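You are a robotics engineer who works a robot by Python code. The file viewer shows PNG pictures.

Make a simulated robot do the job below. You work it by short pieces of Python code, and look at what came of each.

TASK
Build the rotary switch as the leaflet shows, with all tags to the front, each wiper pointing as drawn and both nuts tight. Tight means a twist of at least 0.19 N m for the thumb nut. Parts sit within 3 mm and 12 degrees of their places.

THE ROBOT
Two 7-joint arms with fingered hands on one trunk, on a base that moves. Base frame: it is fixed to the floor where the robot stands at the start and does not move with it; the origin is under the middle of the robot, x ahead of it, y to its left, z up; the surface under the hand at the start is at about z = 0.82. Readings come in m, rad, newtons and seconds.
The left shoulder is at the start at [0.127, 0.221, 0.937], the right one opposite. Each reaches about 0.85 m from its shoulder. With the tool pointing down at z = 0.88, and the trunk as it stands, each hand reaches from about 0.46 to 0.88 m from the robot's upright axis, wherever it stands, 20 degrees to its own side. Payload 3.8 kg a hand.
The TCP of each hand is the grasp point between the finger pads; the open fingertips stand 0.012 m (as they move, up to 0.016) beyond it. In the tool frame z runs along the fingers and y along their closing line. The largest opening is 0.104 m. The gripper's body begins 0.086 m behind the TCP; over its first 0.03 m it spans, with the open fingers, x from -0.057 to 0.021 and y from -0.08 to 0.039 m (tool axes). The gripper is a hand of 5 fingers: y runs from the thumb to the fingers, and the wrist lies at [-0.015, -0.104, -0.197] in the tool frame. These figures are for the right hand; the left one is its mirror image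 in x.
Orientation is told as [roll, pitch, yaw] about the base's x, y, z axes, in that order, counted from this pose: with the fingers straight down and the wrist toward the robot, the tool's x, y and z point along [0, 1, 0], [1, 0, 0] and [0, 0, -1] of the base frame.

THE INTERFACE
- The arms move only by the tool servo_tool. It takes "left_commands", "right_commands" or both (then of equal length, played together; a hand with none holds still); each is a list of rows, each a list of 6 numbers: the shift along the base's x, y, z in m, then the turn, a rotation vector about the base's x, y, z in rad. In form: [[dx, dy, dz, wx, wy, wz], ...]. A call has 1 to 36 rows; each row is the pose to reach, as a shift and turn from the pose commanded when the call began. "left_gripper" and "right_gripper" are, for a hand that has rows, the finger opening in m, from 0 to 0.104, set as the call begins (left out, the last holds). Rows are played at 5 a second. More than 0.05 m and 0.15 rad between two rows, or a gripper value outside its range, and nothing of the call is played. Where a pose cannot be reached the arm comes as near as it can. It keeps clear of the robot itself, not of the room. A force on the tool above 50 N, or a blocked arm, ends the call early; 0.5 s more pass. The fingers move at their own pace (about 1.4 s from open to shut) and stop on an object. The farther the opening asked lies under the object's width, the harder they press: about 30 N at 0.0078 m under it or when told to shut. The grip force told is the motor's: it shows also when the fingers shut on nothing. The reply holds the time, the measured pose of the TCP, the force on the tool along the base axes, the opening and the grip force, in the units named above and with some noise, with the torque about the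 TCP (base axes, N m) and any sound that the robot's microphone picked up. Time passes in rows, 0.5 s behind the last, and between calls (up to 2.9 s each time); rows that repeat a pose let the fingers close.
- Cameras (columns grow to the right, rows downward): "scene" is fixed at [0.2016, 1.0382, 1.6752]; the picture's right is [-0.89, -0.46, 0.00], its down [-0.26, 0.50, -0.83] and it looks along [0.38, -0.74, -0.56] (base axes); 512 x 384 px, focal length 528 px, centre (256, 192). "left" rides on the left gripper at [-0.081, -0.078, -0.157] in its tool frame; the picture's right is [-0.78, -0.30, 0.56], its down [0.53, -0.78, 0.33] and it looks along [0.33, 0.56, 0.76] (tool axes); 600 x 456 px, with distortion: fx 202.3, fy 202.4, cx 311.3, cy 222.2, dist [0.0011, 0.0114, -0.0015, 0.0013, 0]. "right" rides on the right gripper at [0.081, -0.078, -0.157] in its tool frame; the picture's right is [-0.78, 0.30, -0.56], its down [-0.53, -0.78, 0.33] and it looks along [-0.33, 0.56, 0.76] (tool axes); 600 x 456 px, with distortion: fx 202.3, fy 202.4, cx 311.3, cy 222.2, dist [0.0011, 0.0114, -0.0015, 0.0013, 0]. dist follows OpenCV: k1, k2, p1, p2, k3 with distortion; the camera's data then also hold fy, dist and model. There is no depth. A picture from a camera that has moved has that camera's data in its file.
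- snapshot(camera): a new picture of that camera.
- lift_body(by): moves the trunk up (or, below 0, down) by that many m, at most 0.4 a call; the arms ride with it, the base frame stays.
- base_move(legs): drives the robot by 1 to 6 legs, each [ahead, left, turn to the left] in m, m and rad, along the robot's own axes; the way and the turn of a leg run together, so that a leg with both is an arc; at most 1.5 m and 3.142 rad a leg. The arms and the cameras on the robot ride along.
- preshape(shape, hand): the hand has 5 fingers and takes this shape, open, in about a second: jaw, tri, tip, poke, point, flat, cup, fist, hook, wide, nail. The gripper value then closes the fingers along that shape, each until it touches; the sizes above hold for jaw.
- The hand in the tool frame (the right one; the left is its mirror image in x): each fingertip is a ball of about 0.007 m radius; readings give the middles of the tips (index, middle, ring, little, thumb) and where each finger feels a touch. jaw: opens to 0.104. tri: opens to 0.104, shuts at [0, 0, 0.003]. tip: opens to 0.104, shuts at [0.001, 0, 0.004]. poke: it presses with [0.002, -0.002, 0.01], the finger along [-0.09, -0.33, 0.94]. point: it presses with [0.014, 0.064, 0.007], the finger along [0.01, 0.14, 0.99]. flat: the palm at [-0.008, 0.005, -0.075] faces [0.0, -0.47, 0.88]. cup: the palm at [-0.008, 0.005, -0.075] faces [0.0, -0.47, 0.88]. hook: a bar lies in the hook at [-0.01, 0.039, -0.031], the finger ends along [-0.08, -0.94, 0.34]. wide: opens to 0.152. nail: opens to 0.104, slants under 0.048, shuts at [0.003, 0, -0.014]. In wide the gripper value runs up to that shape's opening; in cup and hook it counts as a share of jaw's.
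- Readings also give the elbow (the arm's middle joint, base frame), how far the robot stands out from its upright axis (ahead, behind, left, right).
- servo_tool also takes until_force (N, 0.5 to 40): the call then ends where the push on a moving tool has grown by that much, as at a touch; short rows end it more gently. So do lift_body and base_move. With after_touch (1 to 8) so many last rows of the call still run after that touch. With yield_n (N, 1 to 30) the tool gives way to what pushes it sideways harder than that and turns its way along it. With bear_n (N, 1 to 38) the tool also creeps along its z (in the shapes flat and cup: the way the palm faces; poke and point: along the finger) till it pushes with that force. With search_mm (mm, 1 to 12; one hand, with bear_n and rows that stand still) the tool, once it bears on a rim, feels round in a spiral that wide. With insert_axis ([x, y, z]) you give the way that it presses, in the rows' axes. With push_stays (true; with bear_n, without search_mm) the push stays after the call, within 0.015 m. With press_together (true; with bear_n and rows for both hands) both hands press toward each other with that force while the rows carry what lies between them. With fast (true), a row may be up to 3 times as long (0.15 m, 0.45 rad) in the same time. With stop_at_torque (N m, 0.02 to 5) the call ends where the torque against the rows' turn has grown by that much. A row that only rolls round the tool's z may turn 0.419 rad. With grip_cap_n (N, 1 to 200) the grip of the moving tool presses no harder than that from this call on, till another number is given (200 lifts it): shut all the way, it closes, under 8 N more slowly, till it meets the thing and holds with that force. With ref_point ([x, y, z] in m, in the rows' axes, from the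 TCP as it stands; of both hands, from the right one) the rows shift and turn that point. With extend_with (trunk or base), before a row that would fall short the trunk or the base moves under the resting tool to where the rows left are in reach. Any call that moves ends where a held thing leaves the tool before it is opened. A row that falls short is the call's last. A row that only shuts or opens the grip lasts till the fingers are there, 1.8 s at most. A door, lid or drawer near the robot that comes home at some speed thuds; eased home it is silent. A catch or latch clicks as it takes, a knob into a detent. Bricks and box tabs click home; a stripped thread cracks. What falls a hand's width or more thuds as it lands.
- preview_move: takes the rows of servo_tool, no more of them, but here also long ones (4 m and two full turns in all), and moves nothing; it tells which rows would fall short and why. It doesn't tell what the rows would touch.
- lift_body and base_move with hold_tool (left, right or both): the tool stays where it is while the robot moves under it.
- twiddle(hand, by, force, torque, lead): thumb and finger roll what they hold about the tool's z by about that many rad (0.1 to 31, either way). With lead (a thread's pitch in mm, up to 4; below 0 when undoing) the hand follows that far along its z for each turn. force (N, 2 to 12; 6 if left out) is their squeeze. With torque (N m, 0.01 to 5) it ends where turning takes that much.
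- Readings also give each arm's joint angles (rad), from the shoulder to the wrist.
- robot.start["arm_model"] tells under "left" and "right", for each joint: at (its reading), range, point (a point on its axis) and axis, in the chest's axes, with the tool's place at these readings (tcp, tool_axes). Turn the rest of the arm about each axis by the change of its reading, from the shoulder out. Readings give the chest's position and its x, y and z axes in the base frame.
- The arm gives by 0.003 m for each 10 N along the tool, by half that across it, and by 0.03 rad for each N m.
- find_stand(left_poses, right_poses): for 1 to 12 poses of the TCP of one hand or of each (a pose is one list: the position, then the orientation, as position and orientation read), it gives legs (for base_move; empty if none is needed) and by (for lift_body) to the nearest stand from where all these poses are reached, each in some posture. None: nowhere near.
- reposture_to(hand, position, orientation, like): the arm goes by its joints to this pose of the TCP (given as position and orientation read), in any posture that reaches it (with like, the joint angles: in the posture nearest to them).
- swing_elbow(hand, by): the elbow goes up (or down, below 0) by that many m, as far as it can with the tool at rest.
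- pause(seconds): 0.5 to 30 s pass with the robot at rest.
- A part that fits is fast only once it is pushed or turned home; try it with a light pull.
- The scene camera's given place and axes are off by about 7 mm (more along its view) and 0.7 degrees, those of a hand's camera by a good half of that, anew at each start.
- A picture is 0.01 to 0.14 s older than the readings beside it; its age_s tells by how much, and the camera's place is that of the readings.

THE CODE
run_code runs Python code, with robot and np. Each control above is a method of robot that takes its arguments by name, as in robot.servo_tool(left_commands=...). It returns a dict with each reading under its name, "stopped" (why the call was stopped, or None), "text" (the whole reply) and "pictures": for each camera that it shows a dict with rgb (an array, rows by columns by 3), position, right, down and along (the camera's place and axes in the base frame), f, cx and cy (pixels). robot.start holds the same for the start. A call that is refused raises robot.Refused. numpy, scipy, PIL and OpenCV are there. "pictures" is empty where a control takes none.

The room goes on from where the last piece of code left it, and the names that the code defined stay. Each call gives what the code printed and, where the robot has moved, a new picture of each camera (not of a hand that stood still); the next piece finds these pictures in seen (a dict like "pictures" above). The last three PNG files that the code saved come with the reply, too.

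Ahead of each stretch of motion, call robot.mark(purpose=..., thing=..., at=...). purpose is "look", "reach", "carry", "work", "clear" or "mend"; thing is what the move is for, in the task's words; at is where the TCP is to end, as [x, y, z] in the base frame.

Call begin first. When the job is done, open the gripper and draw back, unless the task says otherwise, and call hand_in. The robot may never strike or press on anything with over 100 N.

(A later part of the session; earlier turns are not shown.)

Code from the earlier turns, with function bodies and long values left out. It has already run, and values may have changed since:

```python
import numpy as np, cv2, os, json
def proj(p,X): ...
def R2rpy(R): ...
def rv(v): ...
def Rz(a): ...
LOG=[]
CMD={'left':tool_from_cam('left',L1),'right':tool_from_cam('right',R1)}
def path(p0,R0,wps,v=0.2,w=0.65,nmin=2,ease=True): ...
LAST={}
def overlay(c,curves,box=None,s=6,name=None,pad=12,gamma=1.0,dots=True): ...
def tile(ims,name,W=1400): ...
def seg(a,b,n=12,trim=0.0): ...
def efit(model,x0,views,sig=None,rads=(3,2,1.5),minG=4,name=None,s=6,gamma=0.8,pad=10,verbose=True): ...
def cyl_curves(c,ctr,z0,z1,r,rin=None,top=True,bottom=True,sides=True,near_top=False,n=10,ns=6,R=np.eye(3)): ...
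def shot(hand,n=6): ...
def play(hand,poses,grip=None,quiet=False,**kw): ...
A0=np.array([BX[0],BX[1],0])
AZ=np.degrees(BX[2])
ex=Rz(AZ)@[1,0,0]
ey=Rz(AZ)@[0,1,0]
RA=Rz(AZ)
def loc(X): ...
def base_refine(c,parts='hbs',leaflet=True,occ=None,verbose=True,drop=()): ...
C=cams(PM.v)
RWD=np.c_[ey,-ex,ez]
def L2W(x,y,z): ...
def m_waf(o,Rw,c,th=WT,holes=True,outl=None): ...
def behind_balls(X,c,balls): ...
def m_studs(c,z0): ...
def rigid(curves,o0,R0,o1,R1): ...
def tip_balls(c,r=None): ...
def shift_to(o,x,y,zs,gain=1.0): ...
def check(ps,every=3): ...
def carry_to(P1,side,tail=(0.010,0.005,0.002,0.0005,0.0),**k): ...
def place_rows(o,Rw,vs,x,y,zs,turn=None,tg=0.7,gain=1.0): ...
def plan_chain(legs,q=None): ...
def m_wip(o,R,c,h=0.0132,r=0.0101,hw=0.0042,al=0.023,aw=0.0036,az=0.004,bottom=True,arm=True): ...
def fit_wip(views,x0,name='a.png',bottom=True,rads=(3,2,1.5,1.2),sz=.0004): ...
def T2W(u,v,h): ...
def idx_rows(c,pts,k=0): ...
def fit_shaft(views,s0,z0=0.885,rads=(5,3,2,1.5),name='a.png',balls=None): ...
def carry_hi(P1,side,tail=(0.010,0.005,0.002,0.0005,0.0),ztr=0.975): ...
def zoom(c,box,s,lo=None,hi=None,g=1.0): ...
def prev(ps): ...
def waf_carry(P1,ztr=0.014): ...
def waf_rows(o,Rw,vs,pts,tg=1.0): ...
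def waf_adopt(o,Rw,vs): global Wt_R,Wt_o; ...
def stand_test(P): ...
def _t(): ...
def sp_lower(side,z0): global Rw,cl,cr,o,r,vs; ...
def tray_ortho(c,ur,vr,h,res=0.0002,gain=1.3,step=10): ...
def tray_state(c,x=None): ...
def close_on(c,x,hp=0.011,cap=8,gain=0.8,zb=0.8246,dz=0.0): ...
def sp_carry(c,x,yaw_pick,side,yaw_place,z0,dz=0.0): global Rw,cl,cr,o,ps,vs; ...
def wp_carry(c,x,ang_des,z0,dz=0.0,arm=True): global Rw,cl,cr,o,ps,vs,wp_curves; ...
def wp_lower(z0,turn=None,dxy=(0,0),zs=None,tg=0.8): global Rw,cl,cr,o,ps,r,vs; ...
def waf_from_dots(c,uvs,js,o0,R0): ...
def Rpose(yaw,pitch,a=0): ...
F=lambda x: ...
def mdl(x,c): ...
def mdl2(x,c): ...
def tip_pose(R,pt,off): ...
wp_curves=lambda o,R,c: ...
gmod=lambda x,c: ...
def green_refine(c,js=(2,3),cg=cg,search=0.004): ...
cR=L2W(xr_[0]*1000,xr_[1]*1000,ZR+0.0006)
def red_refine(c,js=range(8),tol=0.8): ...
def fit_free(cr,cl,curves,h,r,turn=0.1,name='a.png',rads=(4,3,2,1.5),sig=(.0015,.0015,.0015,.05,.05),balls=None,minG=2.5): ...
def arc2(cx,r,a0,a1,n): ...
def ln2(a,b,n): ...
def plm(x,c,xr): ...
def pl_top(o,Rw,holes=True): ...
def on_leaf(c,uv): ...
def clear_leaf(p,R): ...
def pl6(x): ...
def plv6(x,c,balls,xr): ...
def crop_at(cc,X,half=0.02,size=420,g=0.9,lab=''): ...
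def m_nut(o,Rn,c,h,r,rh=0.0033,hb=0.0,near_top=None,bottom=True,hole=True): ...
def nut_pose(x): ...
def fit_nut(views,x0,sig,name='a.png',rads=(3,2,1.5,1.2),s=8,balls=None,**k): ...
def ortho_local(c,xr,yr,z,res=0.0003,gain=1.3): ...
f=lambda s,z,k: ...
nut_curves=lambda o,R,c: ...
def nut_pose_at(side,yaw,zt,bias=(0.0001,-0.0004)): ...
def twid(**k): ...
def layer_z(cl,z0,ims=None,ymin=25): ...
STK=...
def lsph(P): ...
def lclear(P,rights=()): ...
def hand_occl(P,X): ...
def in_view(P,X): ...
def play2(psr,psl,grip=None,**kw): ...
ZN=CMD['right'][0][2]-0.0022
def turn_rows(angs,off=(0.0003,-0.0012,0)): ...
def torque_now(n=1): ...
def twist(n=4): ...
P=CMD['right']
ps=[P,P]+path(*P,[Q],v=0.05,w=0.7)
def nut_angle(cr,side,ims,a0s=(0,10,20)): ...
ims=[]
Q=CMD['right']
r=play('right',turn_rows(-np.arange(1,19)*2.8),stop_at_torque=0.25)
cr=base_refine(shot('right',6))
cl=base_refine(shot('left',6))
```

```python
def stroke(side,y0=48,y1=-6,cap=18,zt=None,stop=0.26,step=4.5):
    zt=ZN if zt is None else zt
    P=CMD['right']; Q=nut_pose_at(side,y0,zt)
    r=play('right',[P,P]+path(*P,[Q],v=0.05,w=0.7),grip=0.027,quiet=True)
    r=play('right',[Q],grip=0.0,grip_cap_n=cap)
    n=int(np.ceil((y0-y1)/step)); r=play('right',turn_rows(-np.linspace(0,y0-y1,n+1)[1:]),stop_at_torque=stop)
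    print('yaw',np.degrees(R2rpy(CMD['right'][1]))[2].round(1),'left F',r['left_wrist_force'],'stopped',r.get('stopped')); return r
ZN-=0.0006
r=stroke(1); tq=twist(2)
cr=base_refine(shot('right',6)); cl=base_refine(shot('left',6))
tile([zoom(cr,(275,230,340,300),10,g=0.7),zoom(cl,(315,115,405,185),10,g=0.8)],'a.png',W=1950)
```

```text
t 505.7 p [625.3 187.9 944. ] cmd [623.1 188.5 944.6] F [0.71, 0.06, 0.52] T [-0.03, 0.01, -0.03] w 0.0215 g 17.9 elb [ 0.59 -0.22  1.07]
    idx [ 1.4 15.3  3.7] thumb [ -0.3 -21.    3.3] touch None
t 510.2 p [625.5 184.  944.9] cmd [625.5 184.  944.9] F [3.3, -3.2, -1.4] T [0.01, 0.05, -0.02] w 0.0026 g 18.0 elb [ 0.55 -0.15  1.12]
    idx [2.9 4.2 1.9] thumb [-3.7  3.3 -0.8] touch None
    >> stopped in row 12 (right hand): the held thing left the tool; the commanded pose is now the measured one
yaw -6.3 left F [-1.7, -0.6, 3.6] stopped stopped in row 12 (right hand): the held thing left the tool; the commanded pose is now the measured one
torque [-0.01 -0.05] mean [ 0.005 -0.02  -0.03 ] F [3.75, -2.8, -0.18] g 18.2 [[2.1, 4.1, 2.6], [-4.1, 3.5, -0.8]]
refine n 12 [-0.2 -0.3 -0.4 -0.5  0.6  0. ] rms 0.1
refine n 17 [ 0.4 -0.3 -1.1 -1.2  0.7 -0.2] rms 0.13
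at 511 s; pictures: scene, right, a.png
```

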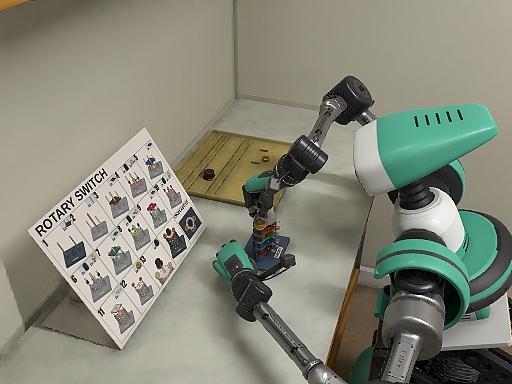

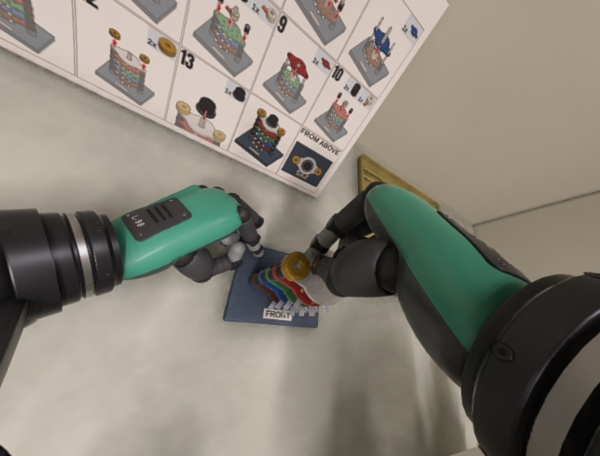

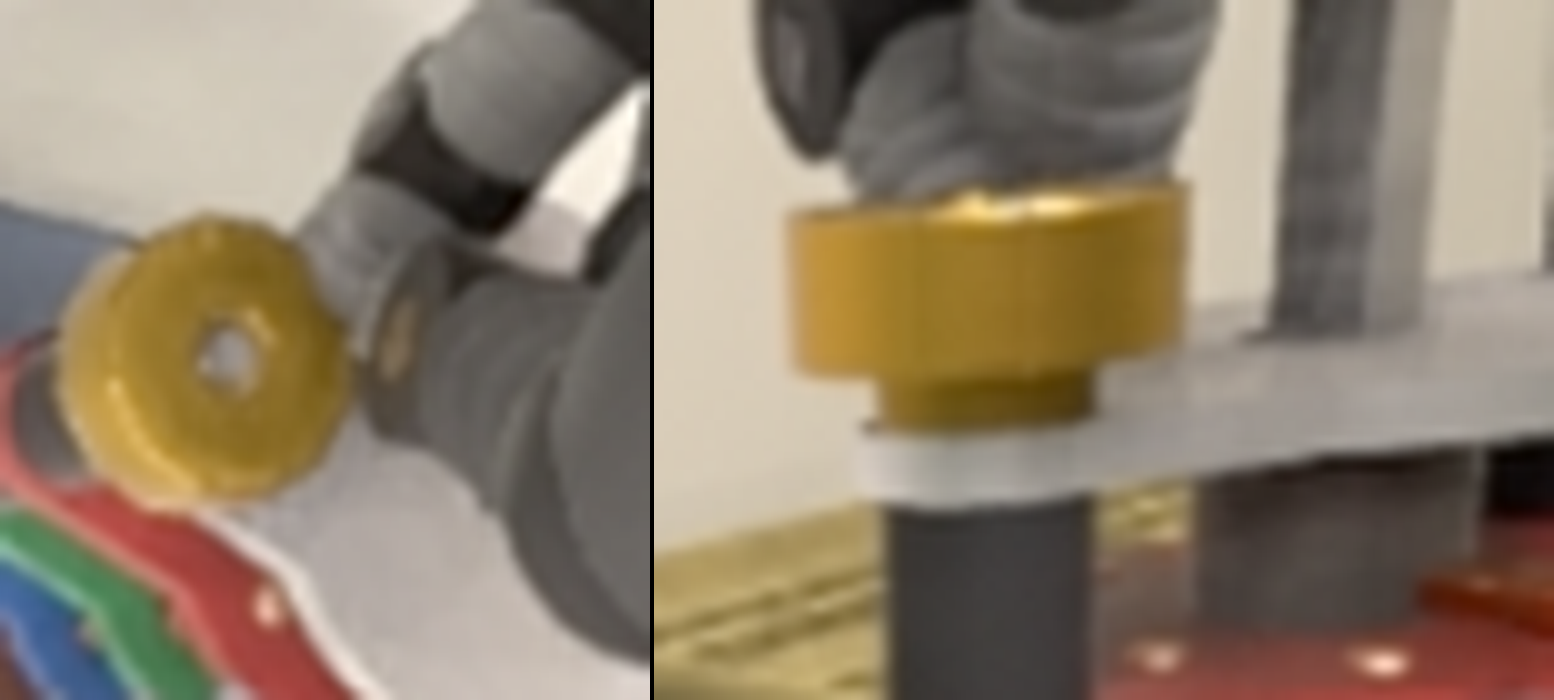

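```python
C['M_r']=cr; C['M_l']=cl
tile([overlay(cr,m_studs(cr,0.935)+m_waf(L2W(0,0,0.8525),RWD,cr,holes=False),box=(190,200,380,350),s=5,gamma=0.8),overlay(cl,m_studs(cl,0.935)+m_waf(L2W(0,0,0.8525),RWD,cl,holes=False),box=(270,60,470,350),s=4,gamma=0.8)],'a.png',W=1900)
tile([ortho_local(cc,(-80,80),(-90,100),0.8345) for cc in (cr,cl,C['La'])],'b.png',W=1950)
print(LAST['r']['left_fingertips'][0],LAST['r']['left_touch'],LAST['r']['left_position'],CMD['left'][0],LAST['r']['chest position'],[l['chest position'] for l in LOG[-22::3]])
```

```text
[-0.002, 0.0036, 0.0044] [[0.0016, 0.0029, 0.0076], None, None, None, None] [0.6508, 0.2097, 0.8392] [0.6494 0.2106 0.8366] [0.2563, 0.0145, 0.9453] [[0.2576, 0.0138, 0.9443], [0.2576, 0.0137, 0.9443], [0.256, 0.0143, 0.9428], [0.2557, 0.0144, 0.9469], [0.2544, 0.0143, 0.946], [0.2557, 0.0138, 0.9462], [0.2564, 0.0141, 0.9461], [0.2563, 0.0145, 0.9453]]
at 511 s; pictures: a.png, b.png
```

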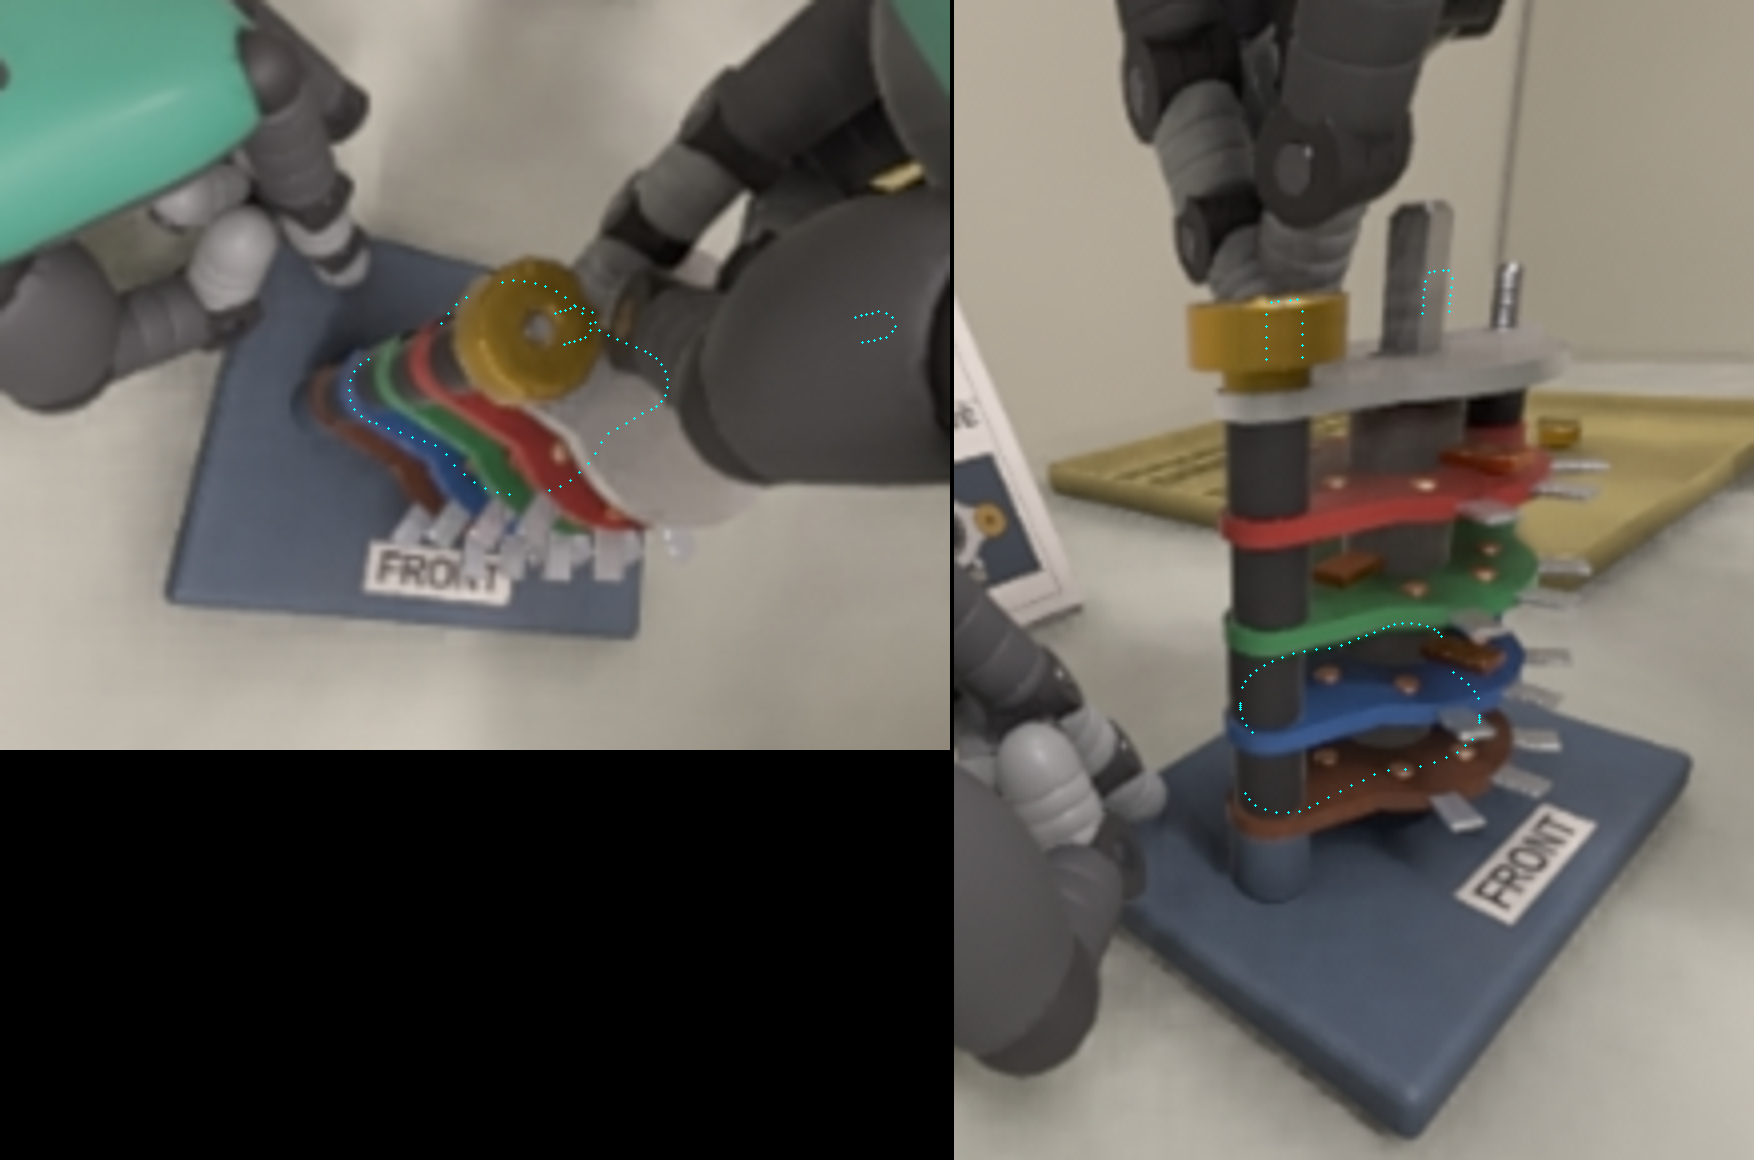

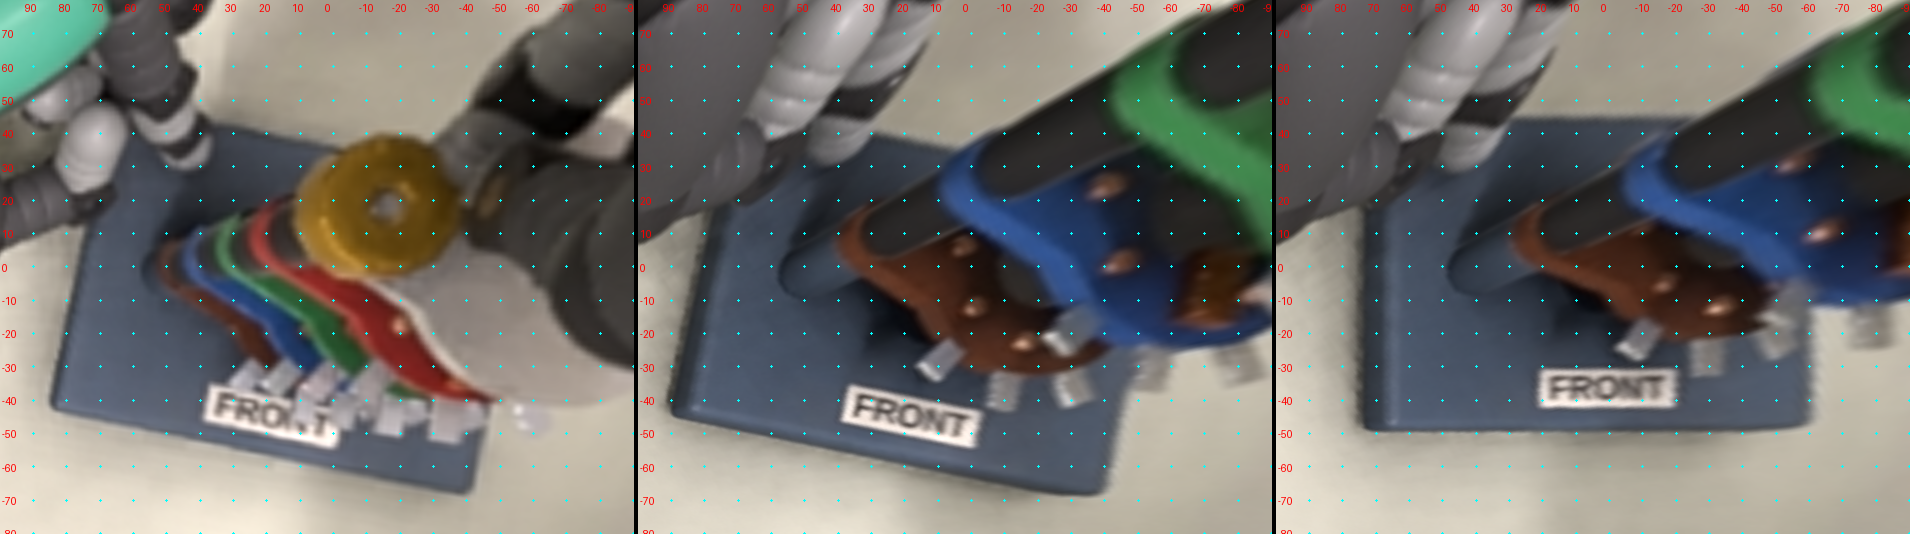

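```python
A0_0=A0.copy(); AZ_0=AZ
ZL=(0.8525,0.8722,0.8923,0.9118,0.9320)
def asm_model(c,org,Ra,nuts=(1,),free_studs=(-1,),BX=0.048,BY=0.064,zt=0.8338,zb=0.8225):
    """curves of the assembly with origin org (z=0 level) and axes Ra"""
    P_=lambda x,y,z:org+Ra@np.array([x,y,z-0.8215])+[0,0,0.8215]; v=Ra.T@(c['position']-org); out=[]; Rw_=Ra@Rz(90)
    if c['hand']=='left':
        for z in ZL:
            og=P_(0,0,z)
            for q in m_waf(og,Rw_,c,holes=False):
                l_=(q-og)@Ra*1000; m=(l_[:,2]<-2)&(l_[:,1]>20)&(l_[:,0]<4)
                if m.sum()>=2: out.append(q[m])
        for s in free_studs: out+=cyl_curves(c,P_(0,s*.04,0.9),0.035,0.044,0.0029,top=False,bottom=False,R=Ra)
        out+=cyl_curves(c,P_(0,.04,0.8345),0.001,0.011,0.0068,top=False,bottom=False,R=Ra)
    for s in nuts: out+=cyl_curves(c,P_(0,s*.04,0.9331),0.0035,0.0125,0.0121,R=Ra,top=c['hand']=='right')
    return out
def base_edges(c,org,Ra,BX=0.048,BY=0.064,zt=0.8335,zb=0.8225):
    P_=lambda x,y,z:org+Ra@np.array([x,y,z-0.8215])+[0,0,0.8215]; v=Ra.T@(c['position']-org)
    zf=zb if v[0]<-BX else zt; zl=zb if v[1]>BY else zt
    return [seg(P_(-BX,-BY,zf),P_(-BX,BY,zf),14,0.06),seg(P_(-BX,BY,zl),P_(0.01,BY,zl),8,0.08)]
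def fit_asm(views,x0,sig=(.004,.004,.1,.03,.03),name='a.png',rads=(5,3,2,1.5),balls=None,edges=True,**k):
    pose=lambda x:(np.r_[x[:2],0],rv([x[3],x[4],0])@rv([0,0,x[2]])); x=np.array(x0,float)
    def cv(xr,c):
        A=asm_model(c,*pose(xr),**k)+(base_edges(c,*pose(xr)) if edges else []); out=[]
        for q in A:
            uv=proj(c,q); m=(uv[:,0]>5)&(uv[:,0]<594)&(uv[:,1]>5)&(uv[:,1]<450)
            if balls is not None: m&=~behind_balls(q,c,[(b,rr) for b,rr in balls if np.linalg.norm(b-c['position'])<np.linalg.norm(q.mean(0)-c['position'])])
            if m.sum()>=2: out.append(q[m])
        return out
    for rad in rads:
        xr=x.copy(); cache={id(c):cv(xr,c) for c in views}; z0=np.array([0,0,0.8215])
        x=efit(lambda x_,c:rigid(cache[id(c)],pose(xr)[0]+z0,pose(xr)[1],pose(x_)[0]+z0,pose(x_)[1]),xr,views,sig,rads=(rad,),verbose=False,minG=3)
    print('base',(x[:2]*1000).round(1),'az',np.degrees(x[2]).round(2),'tilt',np.degrees(x[3:]).round(2),'moved mm',((np.r_[x[:2],0]-A0_0)*1000).round(1)[:2],'turned',(np.degrees(x[2])-AZ_0).round(1))
    if name: tile([overlay(c,cv(x,c),s=5,gamma=0.8,pad=12) for c in views],name,W=2000)
    return x
x_ref=fit_asm([C['Na'],C['La']],np.r_[A0[:2],np.radians(AZ),0,0],name='b.png',rads=(3,2,1.5),balls=tip_balls(C['Na']))
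xb=fit_asm([cr,cl],np.r_[L2W(-9.5,8.5,0)[:2],np.radians(AZ-11.7),0,0],balls=tip_balls(cr))
```

```text
base [636.1 152.2] az 20.61 tilt [ 0.63 -0.18] moved mm [-0.3  1.5] turned 0.0
base [624.4 158. ] az 8.98 tilt [ 0.42 -0.25] moved mm [-12.1   7.3] turned -11.6
at 511 s; pictures: b.png, a.png
```

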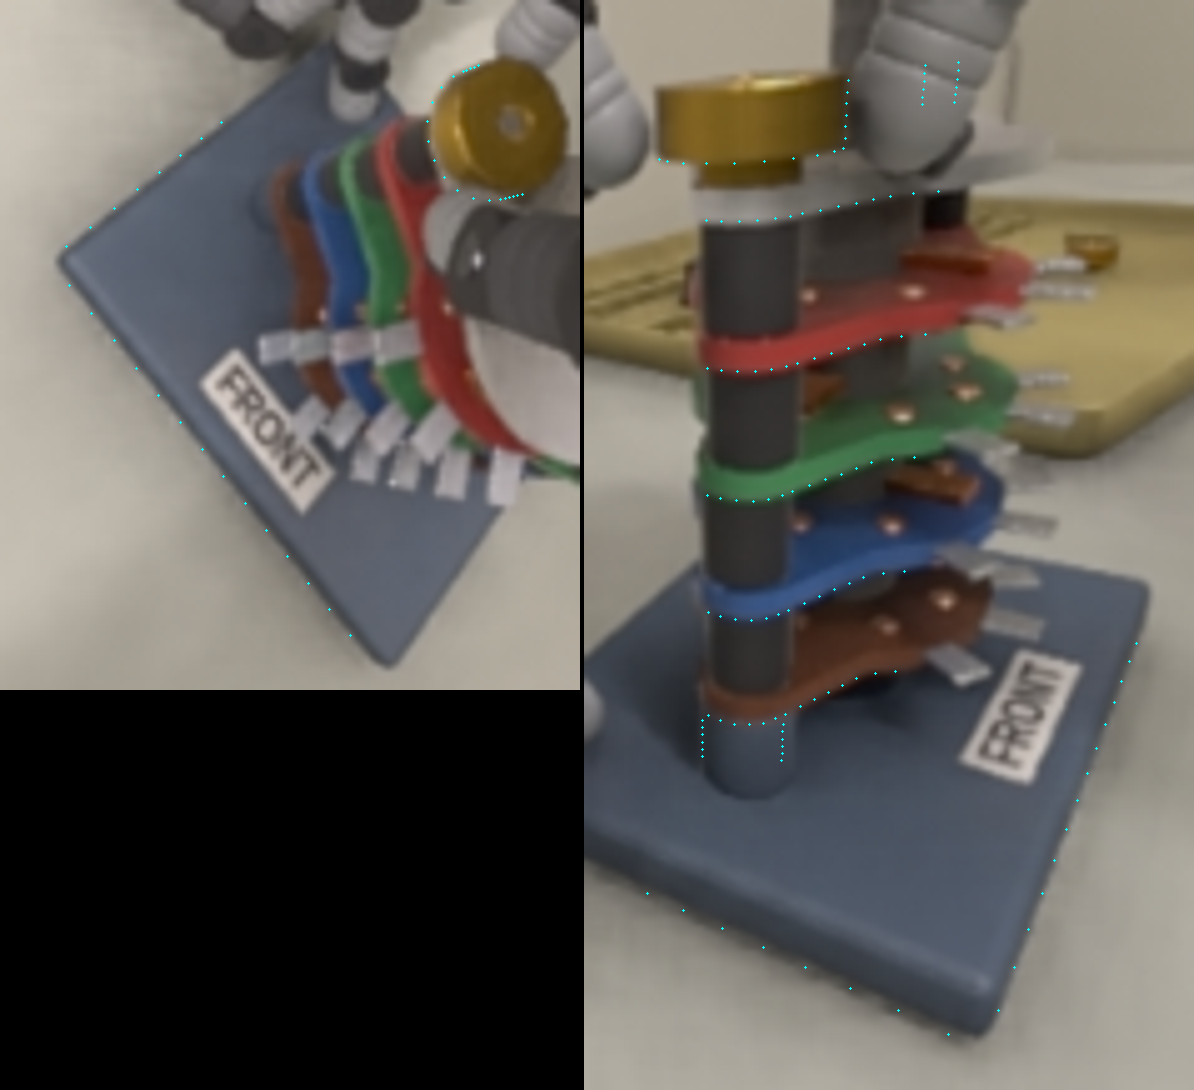

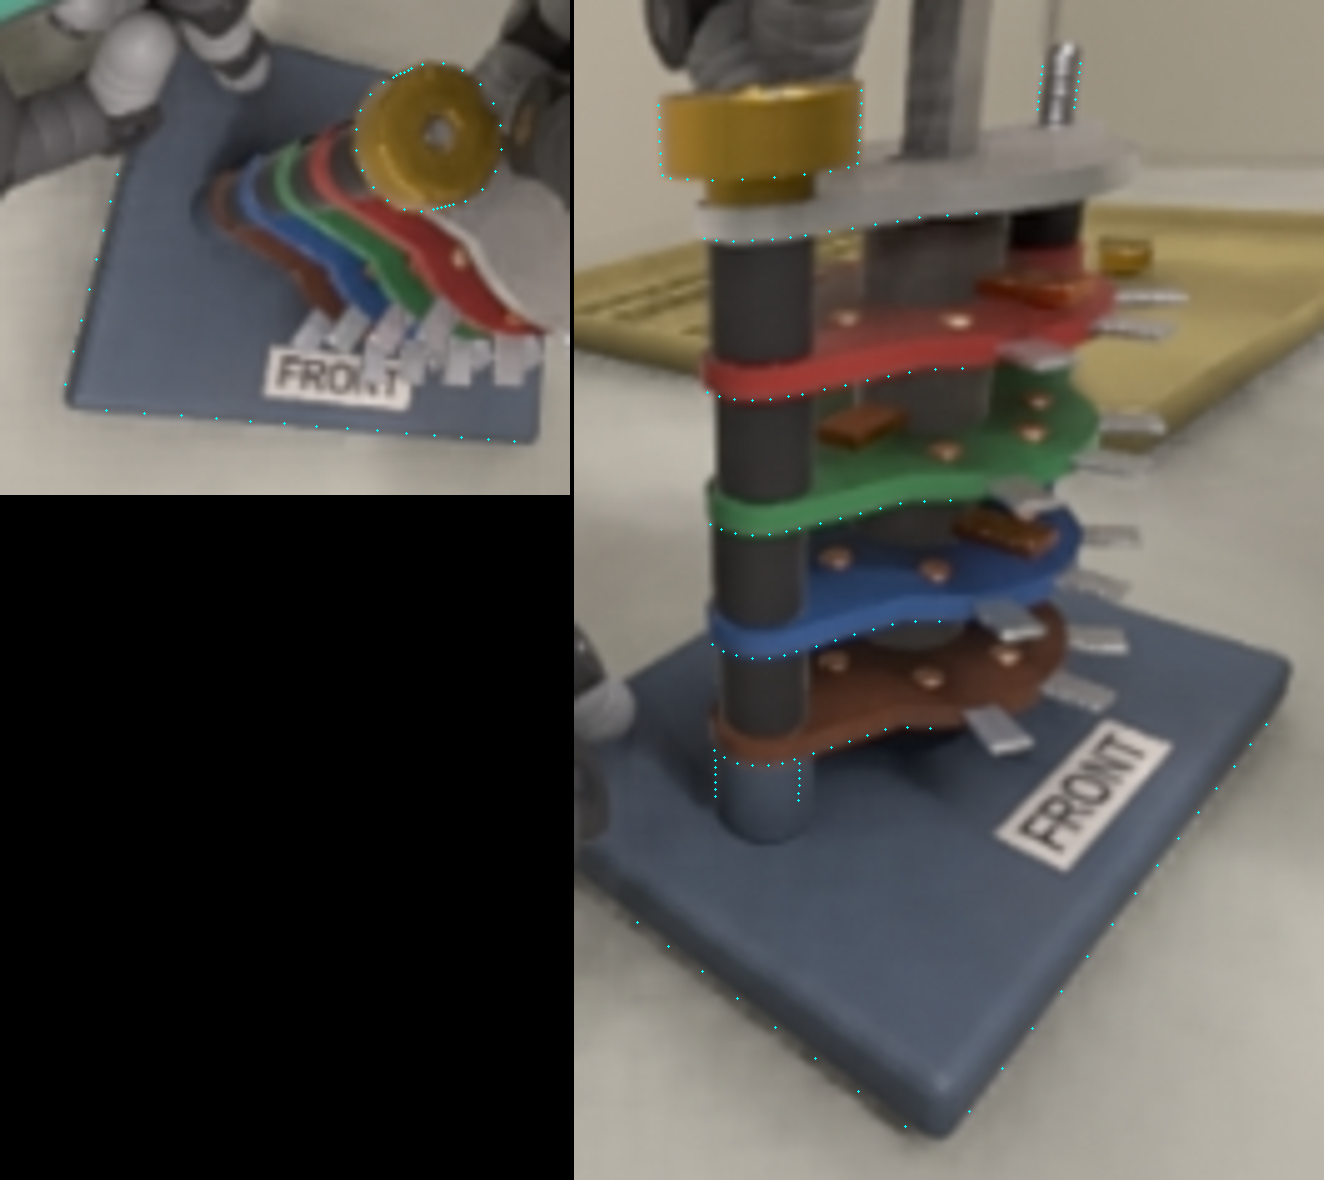

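```python
def set_base(x,y,az):
    global A0,AZ,ex,ey,RA,RWD,STK,cR
    A0=np.array([x,y,0.]); AZ=az; RA=Rz(az); ex=RA[:,0].copy(); ey=RA[:,1].copy(); RWD=Rz(az+90)
    STK=np.array([np.r_[L2W(0,y_,z),rr] for y_,rr in ((40,.009),(-40,.009),(0,.029),(25,.014),(-25,.014)) for z in np.arange(0.84,0.925,0.01)]+[np.r_[L2W(0,y_,0.939),.0135] for y_ in (40,-40)]+[np.r_[L2W(-32,y_,z),.006] for y_ in (-16,0,16) for z in np.arange(0.85,0.915,0.01)])
x_ref=fit_asm([C['Na'],C['La']],np.r_[A0_0[:2],np.radians(AZ_0),0,0],sig=(.003,.003,.05,0,0),name=None,rads=(3,2,1.5),balls=tip_balls(C['Na']),edges=False)
xb=fit_asm([cr,cl],np.r_[xb[0],xb[1]-0.0012,xb[2],0,0],sig=(.003,.003,.05,0,0),name=None,rads=(3,2,1.5),balls=tip_balls(cr),edges=False)
set_base(xb[0],xb[1],np.degrees(xb[2]))
P=CMD['right']; away=P[0]-L2W(0,40,P[0][2]); print('TCP local',loc(P[0]),np.linalg.norm(away)); away/=np.linalg.norm(away)
Qh=nut_pose_at(1,42,0.980)
ps=[(P[0]+away*0.0015,P[1]),(P[0]+away*0.003+[0,0,0.001],P[1])]; ps+=path(*ps[-1],[(P[0]+away*0.003+[0,0,0.022],P[1]),Qh],v=0.1,w=0.65)
print([float(lclear(CMD['left'],[k])[2]) for k in ps+[nut_pose_at(1,42,0.945),nut_pose_at(1,35,0.945)]])
robot.mark(purpose='mend',thing='thumb nut',at=Qh[0].round(4).tolist())
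r=play('right',ps,grip_cap_n=6)
r=robot.preshape(shape='tri',hand='right'); LOG.append({k:v for k,v in r.items() if k!='pictures'}); LAST['r']=r; print(np.round(np.array(r['right_fingertips'])*1000,1))
cr=base_refine(shot('right',6)); cl=base_refine(shot('left',6))
xb=fit_asm([cr,cl],xb,sig=(.003,.003,.05,0,0),rads=(3,2,1.5),balls=tip_balls(cr),edges=False); set_base(xb[0],xb[1],np.degrees(xb[2]))
```

```text
base [636.2 150.4] az 20.75 tilt [0. 0.] moved mm [-0.2 -0.2] turned 0.2
base [624.1 156.7] az 8.89 tilt [0. 0.] moved mm [-12.3   6.1] turned -11.7
TCP local [  5.6  26.7 944.9] 0.01441706108289996
[0.061, 0.063, 0.067, 0.073, 0.071, 0.068, 0.063, 0.059, 0.055, 0.051, 0.049, 0.048, 0.015, 0.018]
t 514.1 p [617.8 197.2 981.2] cmd [618.7 196.6 980. ] F [-0.8, -1.0, 0.2] T [-0.01, 0.01, -0.04] w 0.0 g 6.0 elb [ 0.58 -0.2   1.09]
    idx [1.7 3.6 2.9] thumb [-3.8 -0.4  1.2] touch None
[[  6.5  53.8   4.5]
 [ -8.7  55.7   5.9]
 [-25.   -7.2 -59.2]
 [-37.1  -7.8 -64.2]
 [  0.4 -56.7   3.2]]
refine n 18 [ 1.6  0.   0.1  0.2  0.2 -0.6] rms 0.08
refine n 15 [ 0.4 -0.3 -1.  -0.9  0.8 -0.1] rms 0.11
base [624.  156.8] az 8.87 tilt [0. 0.] moved mm [-12.4   6.1] turned -11.7
at 517 s; pictures: scene, right, a.png
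```

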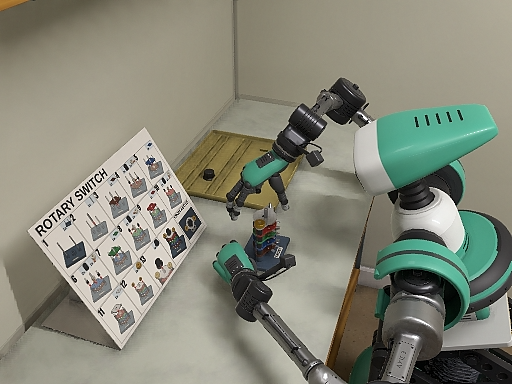

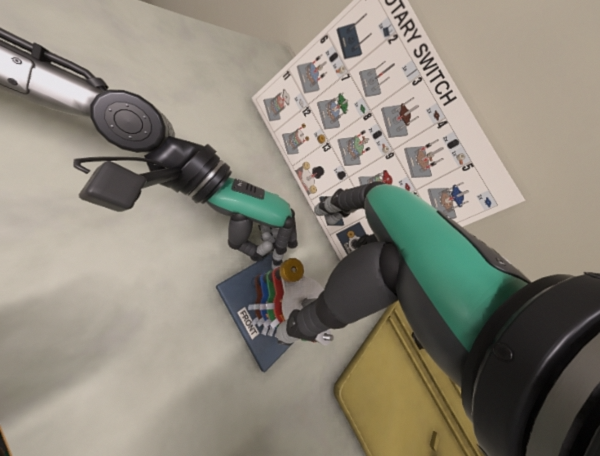

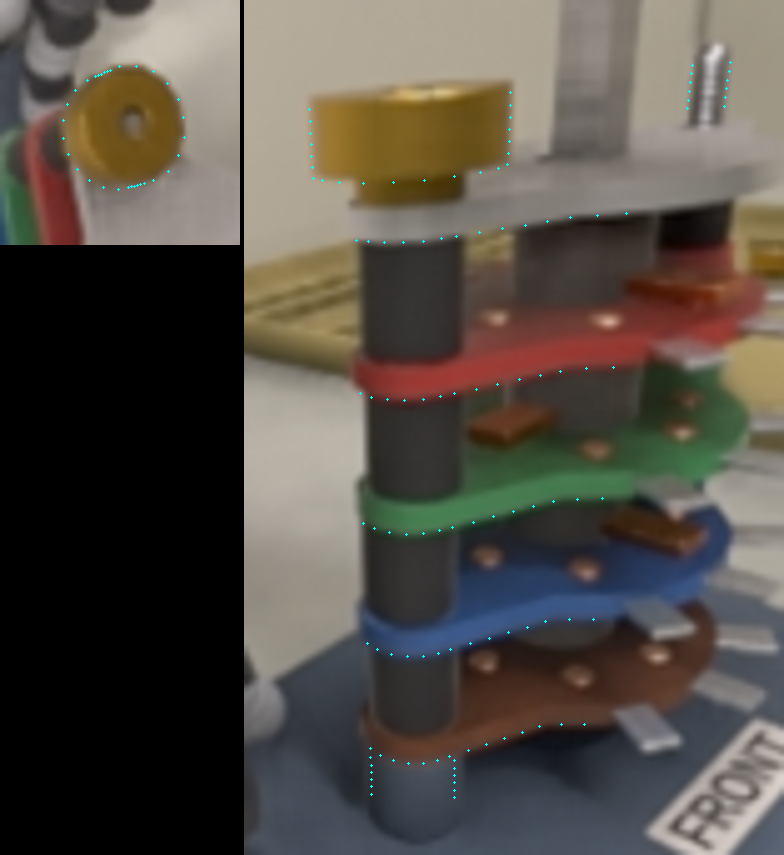

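```python
robot.mark(purpose='work',thing='switch base',at=CMD['left'][0].round(4).tolist())
try:
    r=play('left',[CMD['left']]*5,bear_n=20,push_stays=True,insert_axis=[0,-0.25,-0.968])
    print(r['left_touch'],r['left_position'],np.round(np.array(r['left_fingertips'])*1000,1).tolist())
except robot.Refused as e: print('refused',e)
cr=base_refine(shot('right',6)); cl=base_refine(shot('left',6))
xb=fit_asm([cr,cl],xb,sig=(.003,.003,.05,0,0),rads=(3,2,1.5),balls=tip_balls(cr),edges=False,name=None); set_base(xb[0],xb[1],np.degrees(xb[2]))
tile([zoom(cr,(200,190,330,320),7,g=0.8),zoom(cl,(230,190,400,350),6,g=0.8)],'a.png',W=2000)
```

```text
t 518.1 p [648.2 210.  838.7] cmd [649.4 210.6 836.6] F [-3.09, 3.44, 15.86] T [-0.12, -0.14, 0.01] w 0.0002 g 0.1 elb [0.24 0.53 0.93]
    idx [-1.7  4.4  3.9] thumb [ -5.7  -2.7 -41. ] touch [[0.0034, 0.0064, 0.0093], None, None, None, None]
[[0.0034, 0.0064, 0.0093], None, None, None, None] [0.6482, 0.21, 0.8387] [[-1.7, 4.4, 3.9], [9.4, -3.8, -47.2], [24.6, -7.2, -55.2], [37.5, -7.8, -61.0], [-5.7, -2.7, -41.0]]
refine n 19 [ 0.6 -1.6 -1.   0.6  1.2 -1.8] rms 0.09
refine n 15 [ 0.3 -0.  -2.1 -0.2  1.4 -0.2] rms 0.09
base [623.2 156.6] az 7.34 tilt [0. 0.] moved mm [-13.2   5.9] turned -13.2
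at 520 s; pictures: scene, a.png
```

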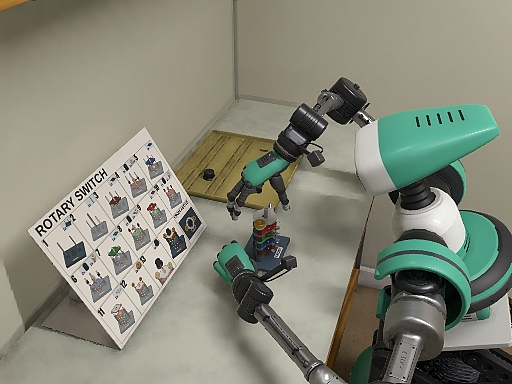

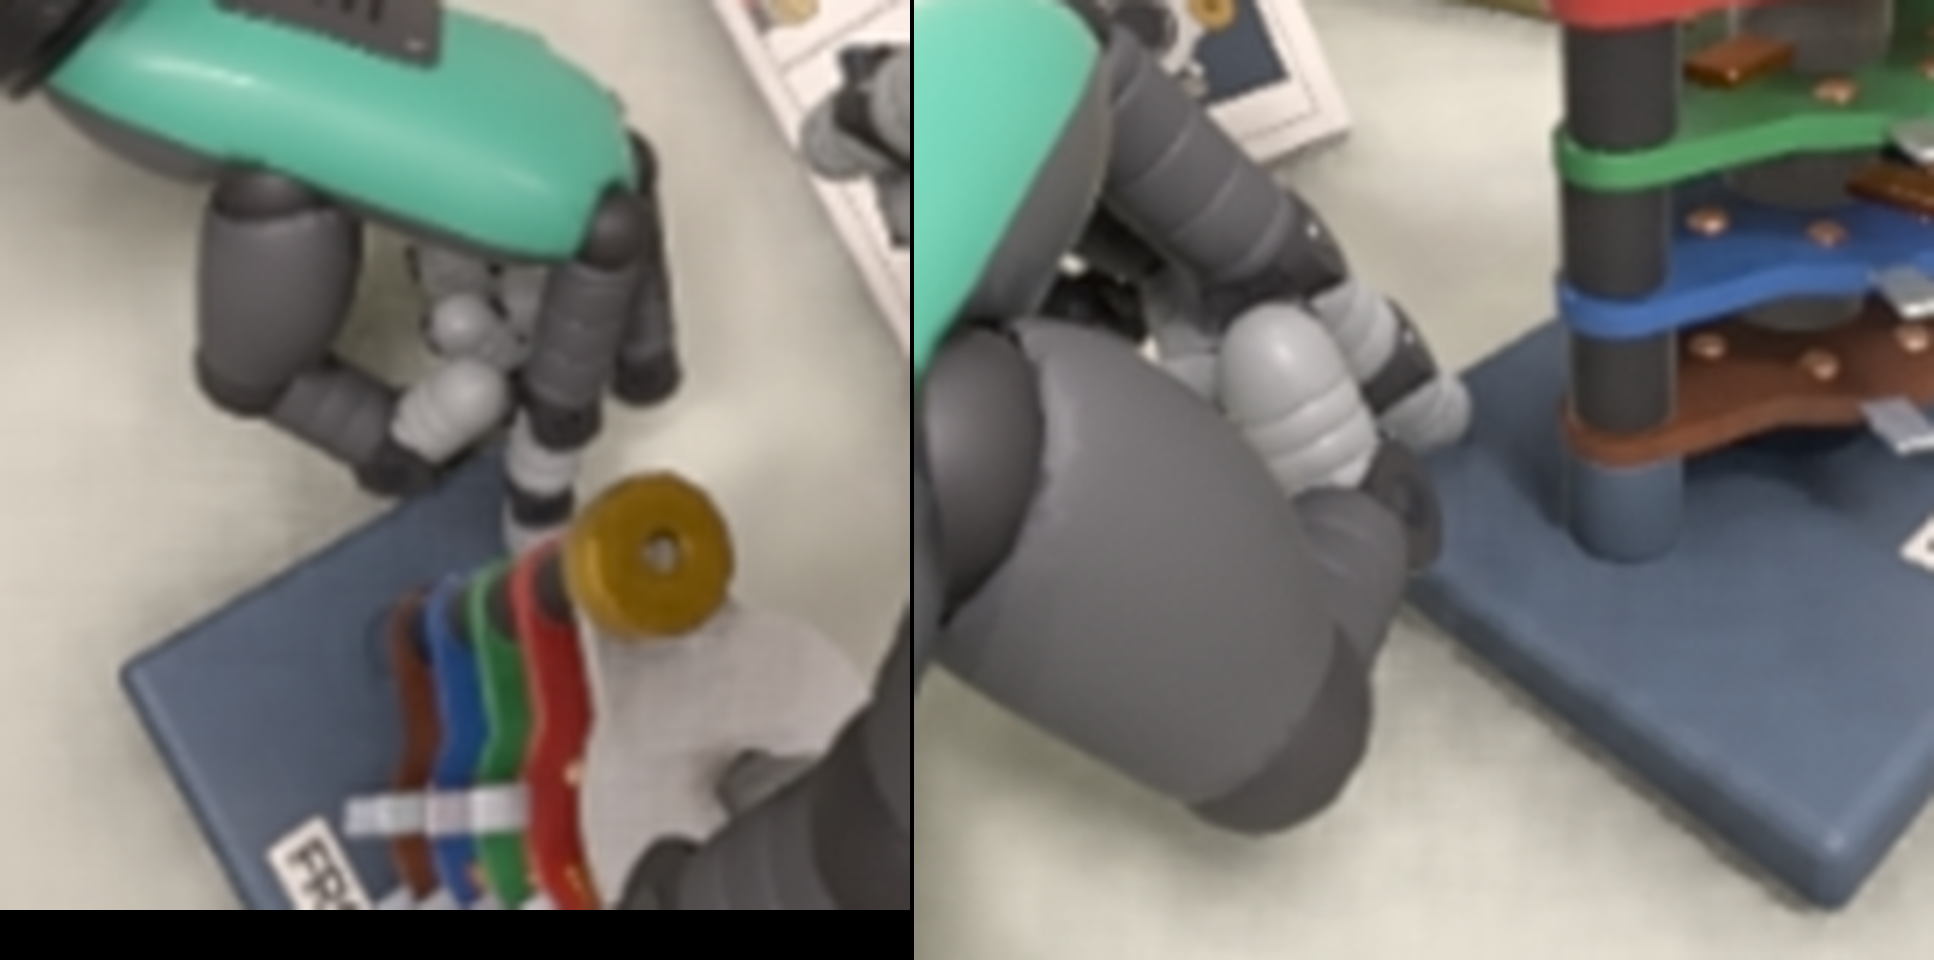

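```python
cr=shot('right'); cl=shot('left')
xb=np.array([A0[0],A0[1],np.radians(AZ),0,0])
print(A0,AZ)
import inspect
print(LAST['r']['text'])
from PIL import Image
Image.fromarray(np.hstack([cr['rgb'],cl['rgb']]).astype(np.uint8)).resize((2000,760)).save('v.png')
```

```text
[0.6232 0.1566 0.    ] 7.3351752985986085
t: 518.1
left_position: [0.6482, 0.21, 0.8387]
left_orientation: [-0.69, -0.528, -0.278]
left_wrist_force: [-4.0, 3.9, 20.0]
left_mean force: [-3.09, 3.44, 15.86]
left_still pressing with: 20
left_torque: [-0.12, -0.14, 0.01]
left_width: 0.0002
left_grasp_force: 0.1
left_shape: poke
left_fingertips: [[-0.0017, 0.0044, 0.0039], [0.0094, -0.0038, -0.0472], [0.0246, -0.0072, -0.0552], [0.0375, -0.0078, -0.061], [-0.0057, -0.0027, -0.041]]
left_touch: [[0.0034, 0.0064, 0.0093], -, -, -, -]
left_joint angles: [1.852, 1.546, -1.473, 2.267, 2.499, -0.337, -0.41]
left_elbow: [0.2354, 0.5321, 0.9251]
right_position: [0.6151, 0.1987, 0.9809]
right_orientation: [-0.002, -0.004, 0.735]
right_wrist_force: [-0.6, 1.1, -0.1]
right_mean force: [0.08, -0.36, -0.36]
right_torque: [0.0, 0.0, 0.01]
right_width: 0.096
right_grasp_force: 0.0
right_shape: tri
right_fingertips: [[0.0078, 0.059, 0.0025], [-0.0088, 0.0591, 0.0037], [-0.0245, -0.0073, -0.0564], [-0.0359, -0.0079, -0.0623], [0.0003, -0.0587, 0.0026]]
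right_joint angles: [2.581, 0.255, -1.393, 1.689, 1.634, -1.428, 0.979]
right_elbow: [0.5772, -0.2012, 1.0866]
left joints allow a turn about the tool's z of: [0.0, 0.0]
trunk travel left (down, up): [-0.044, 0.413]
robot x, y, heading: [0.1634, -0.0065, 0.181]
stands out: [0.567, 0.354, 0.58, 0.326]
chest position: [0.2539, 0.0141, 0.9454]
chest axes: [[0.8907, 0.1606, -0.4254], [-0.1776, 0.9841, -0.0004], [0.4185, 0.0759, 0.905]]
stops so far: 1
at 523 s; pictures: v.png
```

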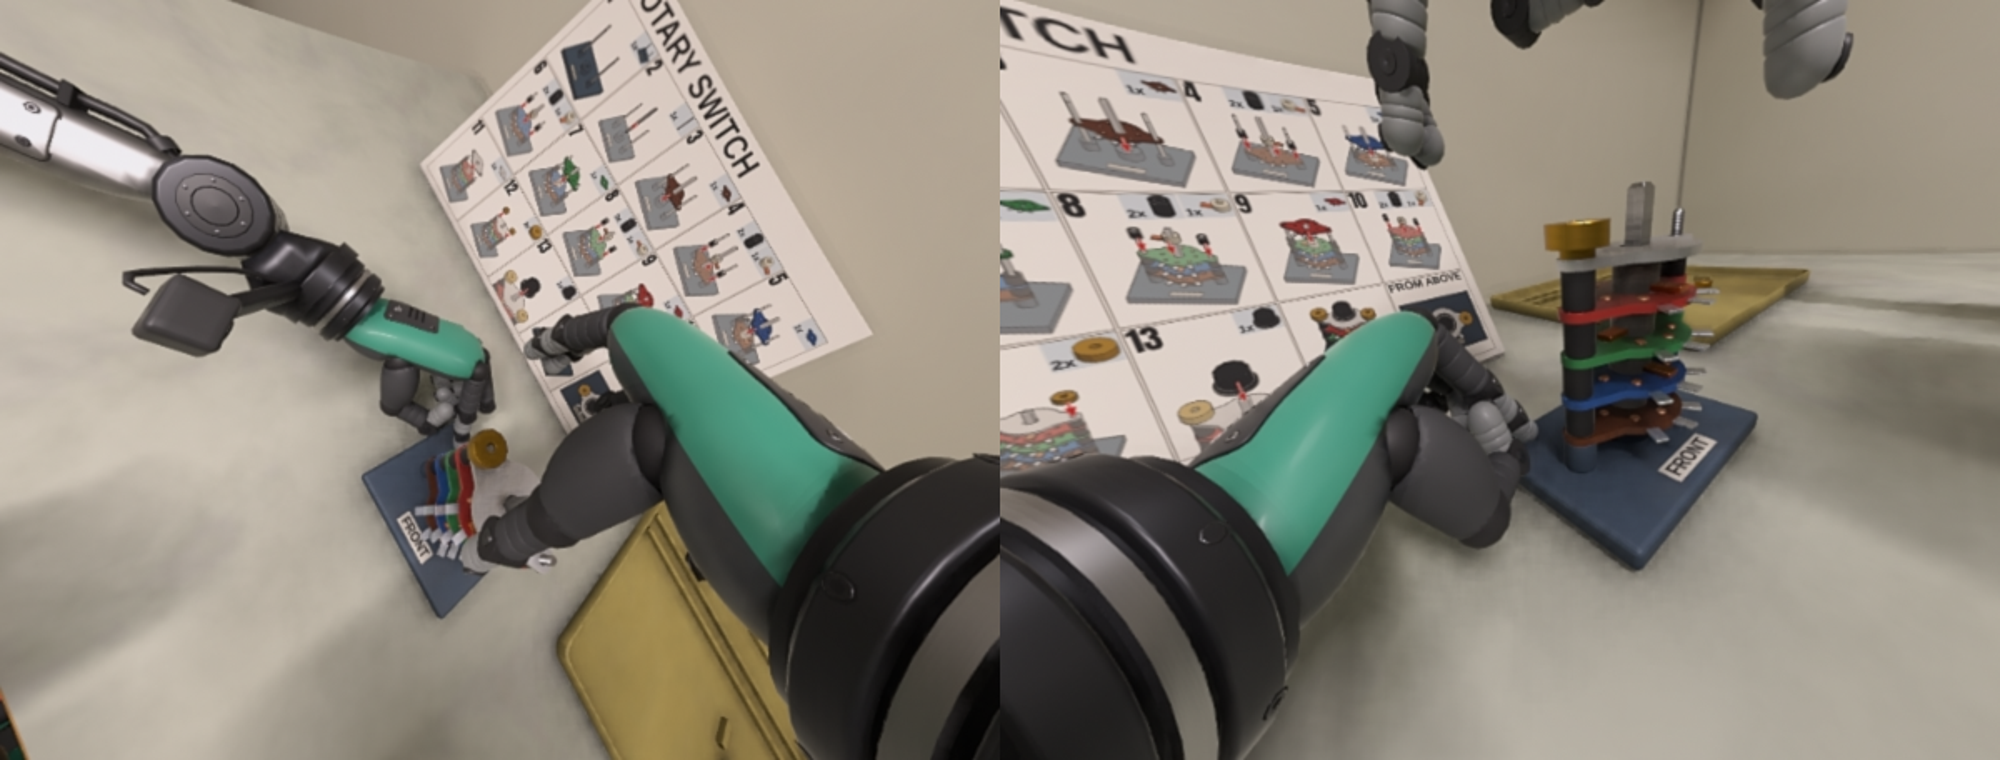

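```python
for r in LOG[-14:]:
    print(r.get('t'),r.get('right_position'),r.get('right_orientation'),r.get('right_shape'),r.get('right_width'),r.get('left_position'),r.get('left_wrist_force'),r.get('stopped'),r.get('chest position'))
print(cr['tool'][0], cl['tool'][0])
x=fit_asm([cr,cl],xb,sig=(.003,.003,.05,0,0),balls=None,edges=False)
import dis
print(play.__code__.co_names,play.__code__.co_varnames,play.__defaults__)
```

```text
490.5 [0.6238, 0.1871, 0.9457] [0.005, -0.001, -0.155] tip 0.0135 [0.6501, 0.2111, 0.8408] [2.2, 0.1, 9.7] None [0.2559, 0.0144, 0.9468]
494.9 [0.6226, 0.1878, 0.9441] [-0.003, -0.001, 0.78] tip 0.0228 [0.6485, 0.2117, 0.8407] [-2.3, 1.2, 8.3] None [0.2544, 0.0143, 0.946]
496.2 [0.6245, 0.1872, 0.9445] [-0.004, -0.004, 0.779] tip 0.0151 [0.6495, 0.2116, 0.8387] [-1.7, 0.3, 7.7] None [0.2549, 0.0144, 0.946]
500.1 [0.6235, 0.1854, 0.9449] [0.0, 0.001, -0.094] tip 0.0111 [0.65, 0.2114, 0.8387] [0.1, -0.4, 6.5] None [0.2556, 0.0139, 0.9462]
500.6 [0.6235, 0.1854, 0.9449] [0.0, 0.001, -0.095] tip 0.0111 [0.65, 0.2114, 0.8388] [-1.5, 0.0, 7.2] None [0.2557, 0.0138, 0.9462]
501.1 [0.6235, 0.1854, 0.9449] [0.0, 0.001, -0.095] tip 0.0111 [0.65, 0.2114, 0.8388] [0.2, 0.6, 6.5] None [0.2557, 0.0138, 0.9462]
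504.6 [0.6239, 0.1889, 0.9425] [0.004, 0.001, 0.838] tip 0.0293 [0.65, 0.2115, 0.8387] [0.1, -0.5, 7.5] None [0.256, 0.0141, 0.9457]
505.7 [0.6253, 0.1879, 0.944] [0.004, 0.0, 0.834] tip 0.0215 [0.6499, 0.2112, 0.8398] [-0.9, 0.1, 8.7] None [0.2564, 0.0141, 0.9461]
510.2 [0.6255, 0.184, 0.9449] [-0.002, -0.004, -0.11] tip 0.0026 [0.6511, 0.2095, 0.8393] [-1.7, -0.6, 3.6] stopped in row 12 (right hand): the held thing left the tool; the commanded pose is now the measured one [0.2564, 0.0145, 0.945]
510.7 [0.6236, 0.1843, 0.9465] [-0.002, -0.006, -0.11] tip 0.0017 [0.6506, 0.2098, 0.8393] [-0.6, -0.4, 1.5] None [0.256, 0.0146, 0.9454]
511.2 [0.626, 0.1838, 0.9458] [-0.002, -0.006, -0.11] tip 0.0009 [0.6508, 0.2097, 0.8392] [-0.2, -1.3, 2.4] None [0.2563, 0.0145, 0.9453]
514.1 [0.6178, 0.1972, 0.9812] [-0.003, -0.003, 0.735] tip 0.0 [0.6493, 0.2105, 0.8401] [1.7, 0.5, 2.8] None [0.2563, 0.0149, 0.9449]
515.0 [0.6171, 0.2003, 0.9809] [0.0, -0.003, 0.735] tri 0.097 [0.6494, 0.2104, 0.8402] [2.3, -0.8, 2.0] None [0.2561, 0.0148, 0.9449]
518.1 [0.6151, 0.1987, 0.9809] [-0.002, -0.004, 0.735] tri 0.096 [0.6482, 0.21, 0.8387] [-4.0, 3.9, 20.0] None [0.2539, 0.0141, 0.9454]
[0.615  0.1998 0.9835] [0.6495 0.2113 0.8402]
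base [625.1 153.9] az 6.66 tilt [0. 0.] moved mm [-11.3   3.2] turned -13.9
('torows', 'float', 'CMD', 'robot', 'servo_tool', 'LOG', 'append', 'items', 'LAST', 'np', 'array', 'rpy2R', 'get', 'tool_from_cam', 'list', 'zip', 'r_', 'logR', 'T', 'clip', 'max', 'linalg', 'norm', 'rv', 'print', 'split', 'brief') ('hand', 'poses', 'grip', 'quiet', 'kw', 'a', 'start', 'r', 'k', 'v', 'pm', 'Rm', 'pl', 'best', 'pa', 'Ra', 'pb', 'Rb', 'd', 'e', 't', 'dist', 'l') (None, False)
at 523 s; pictures: a.png
```

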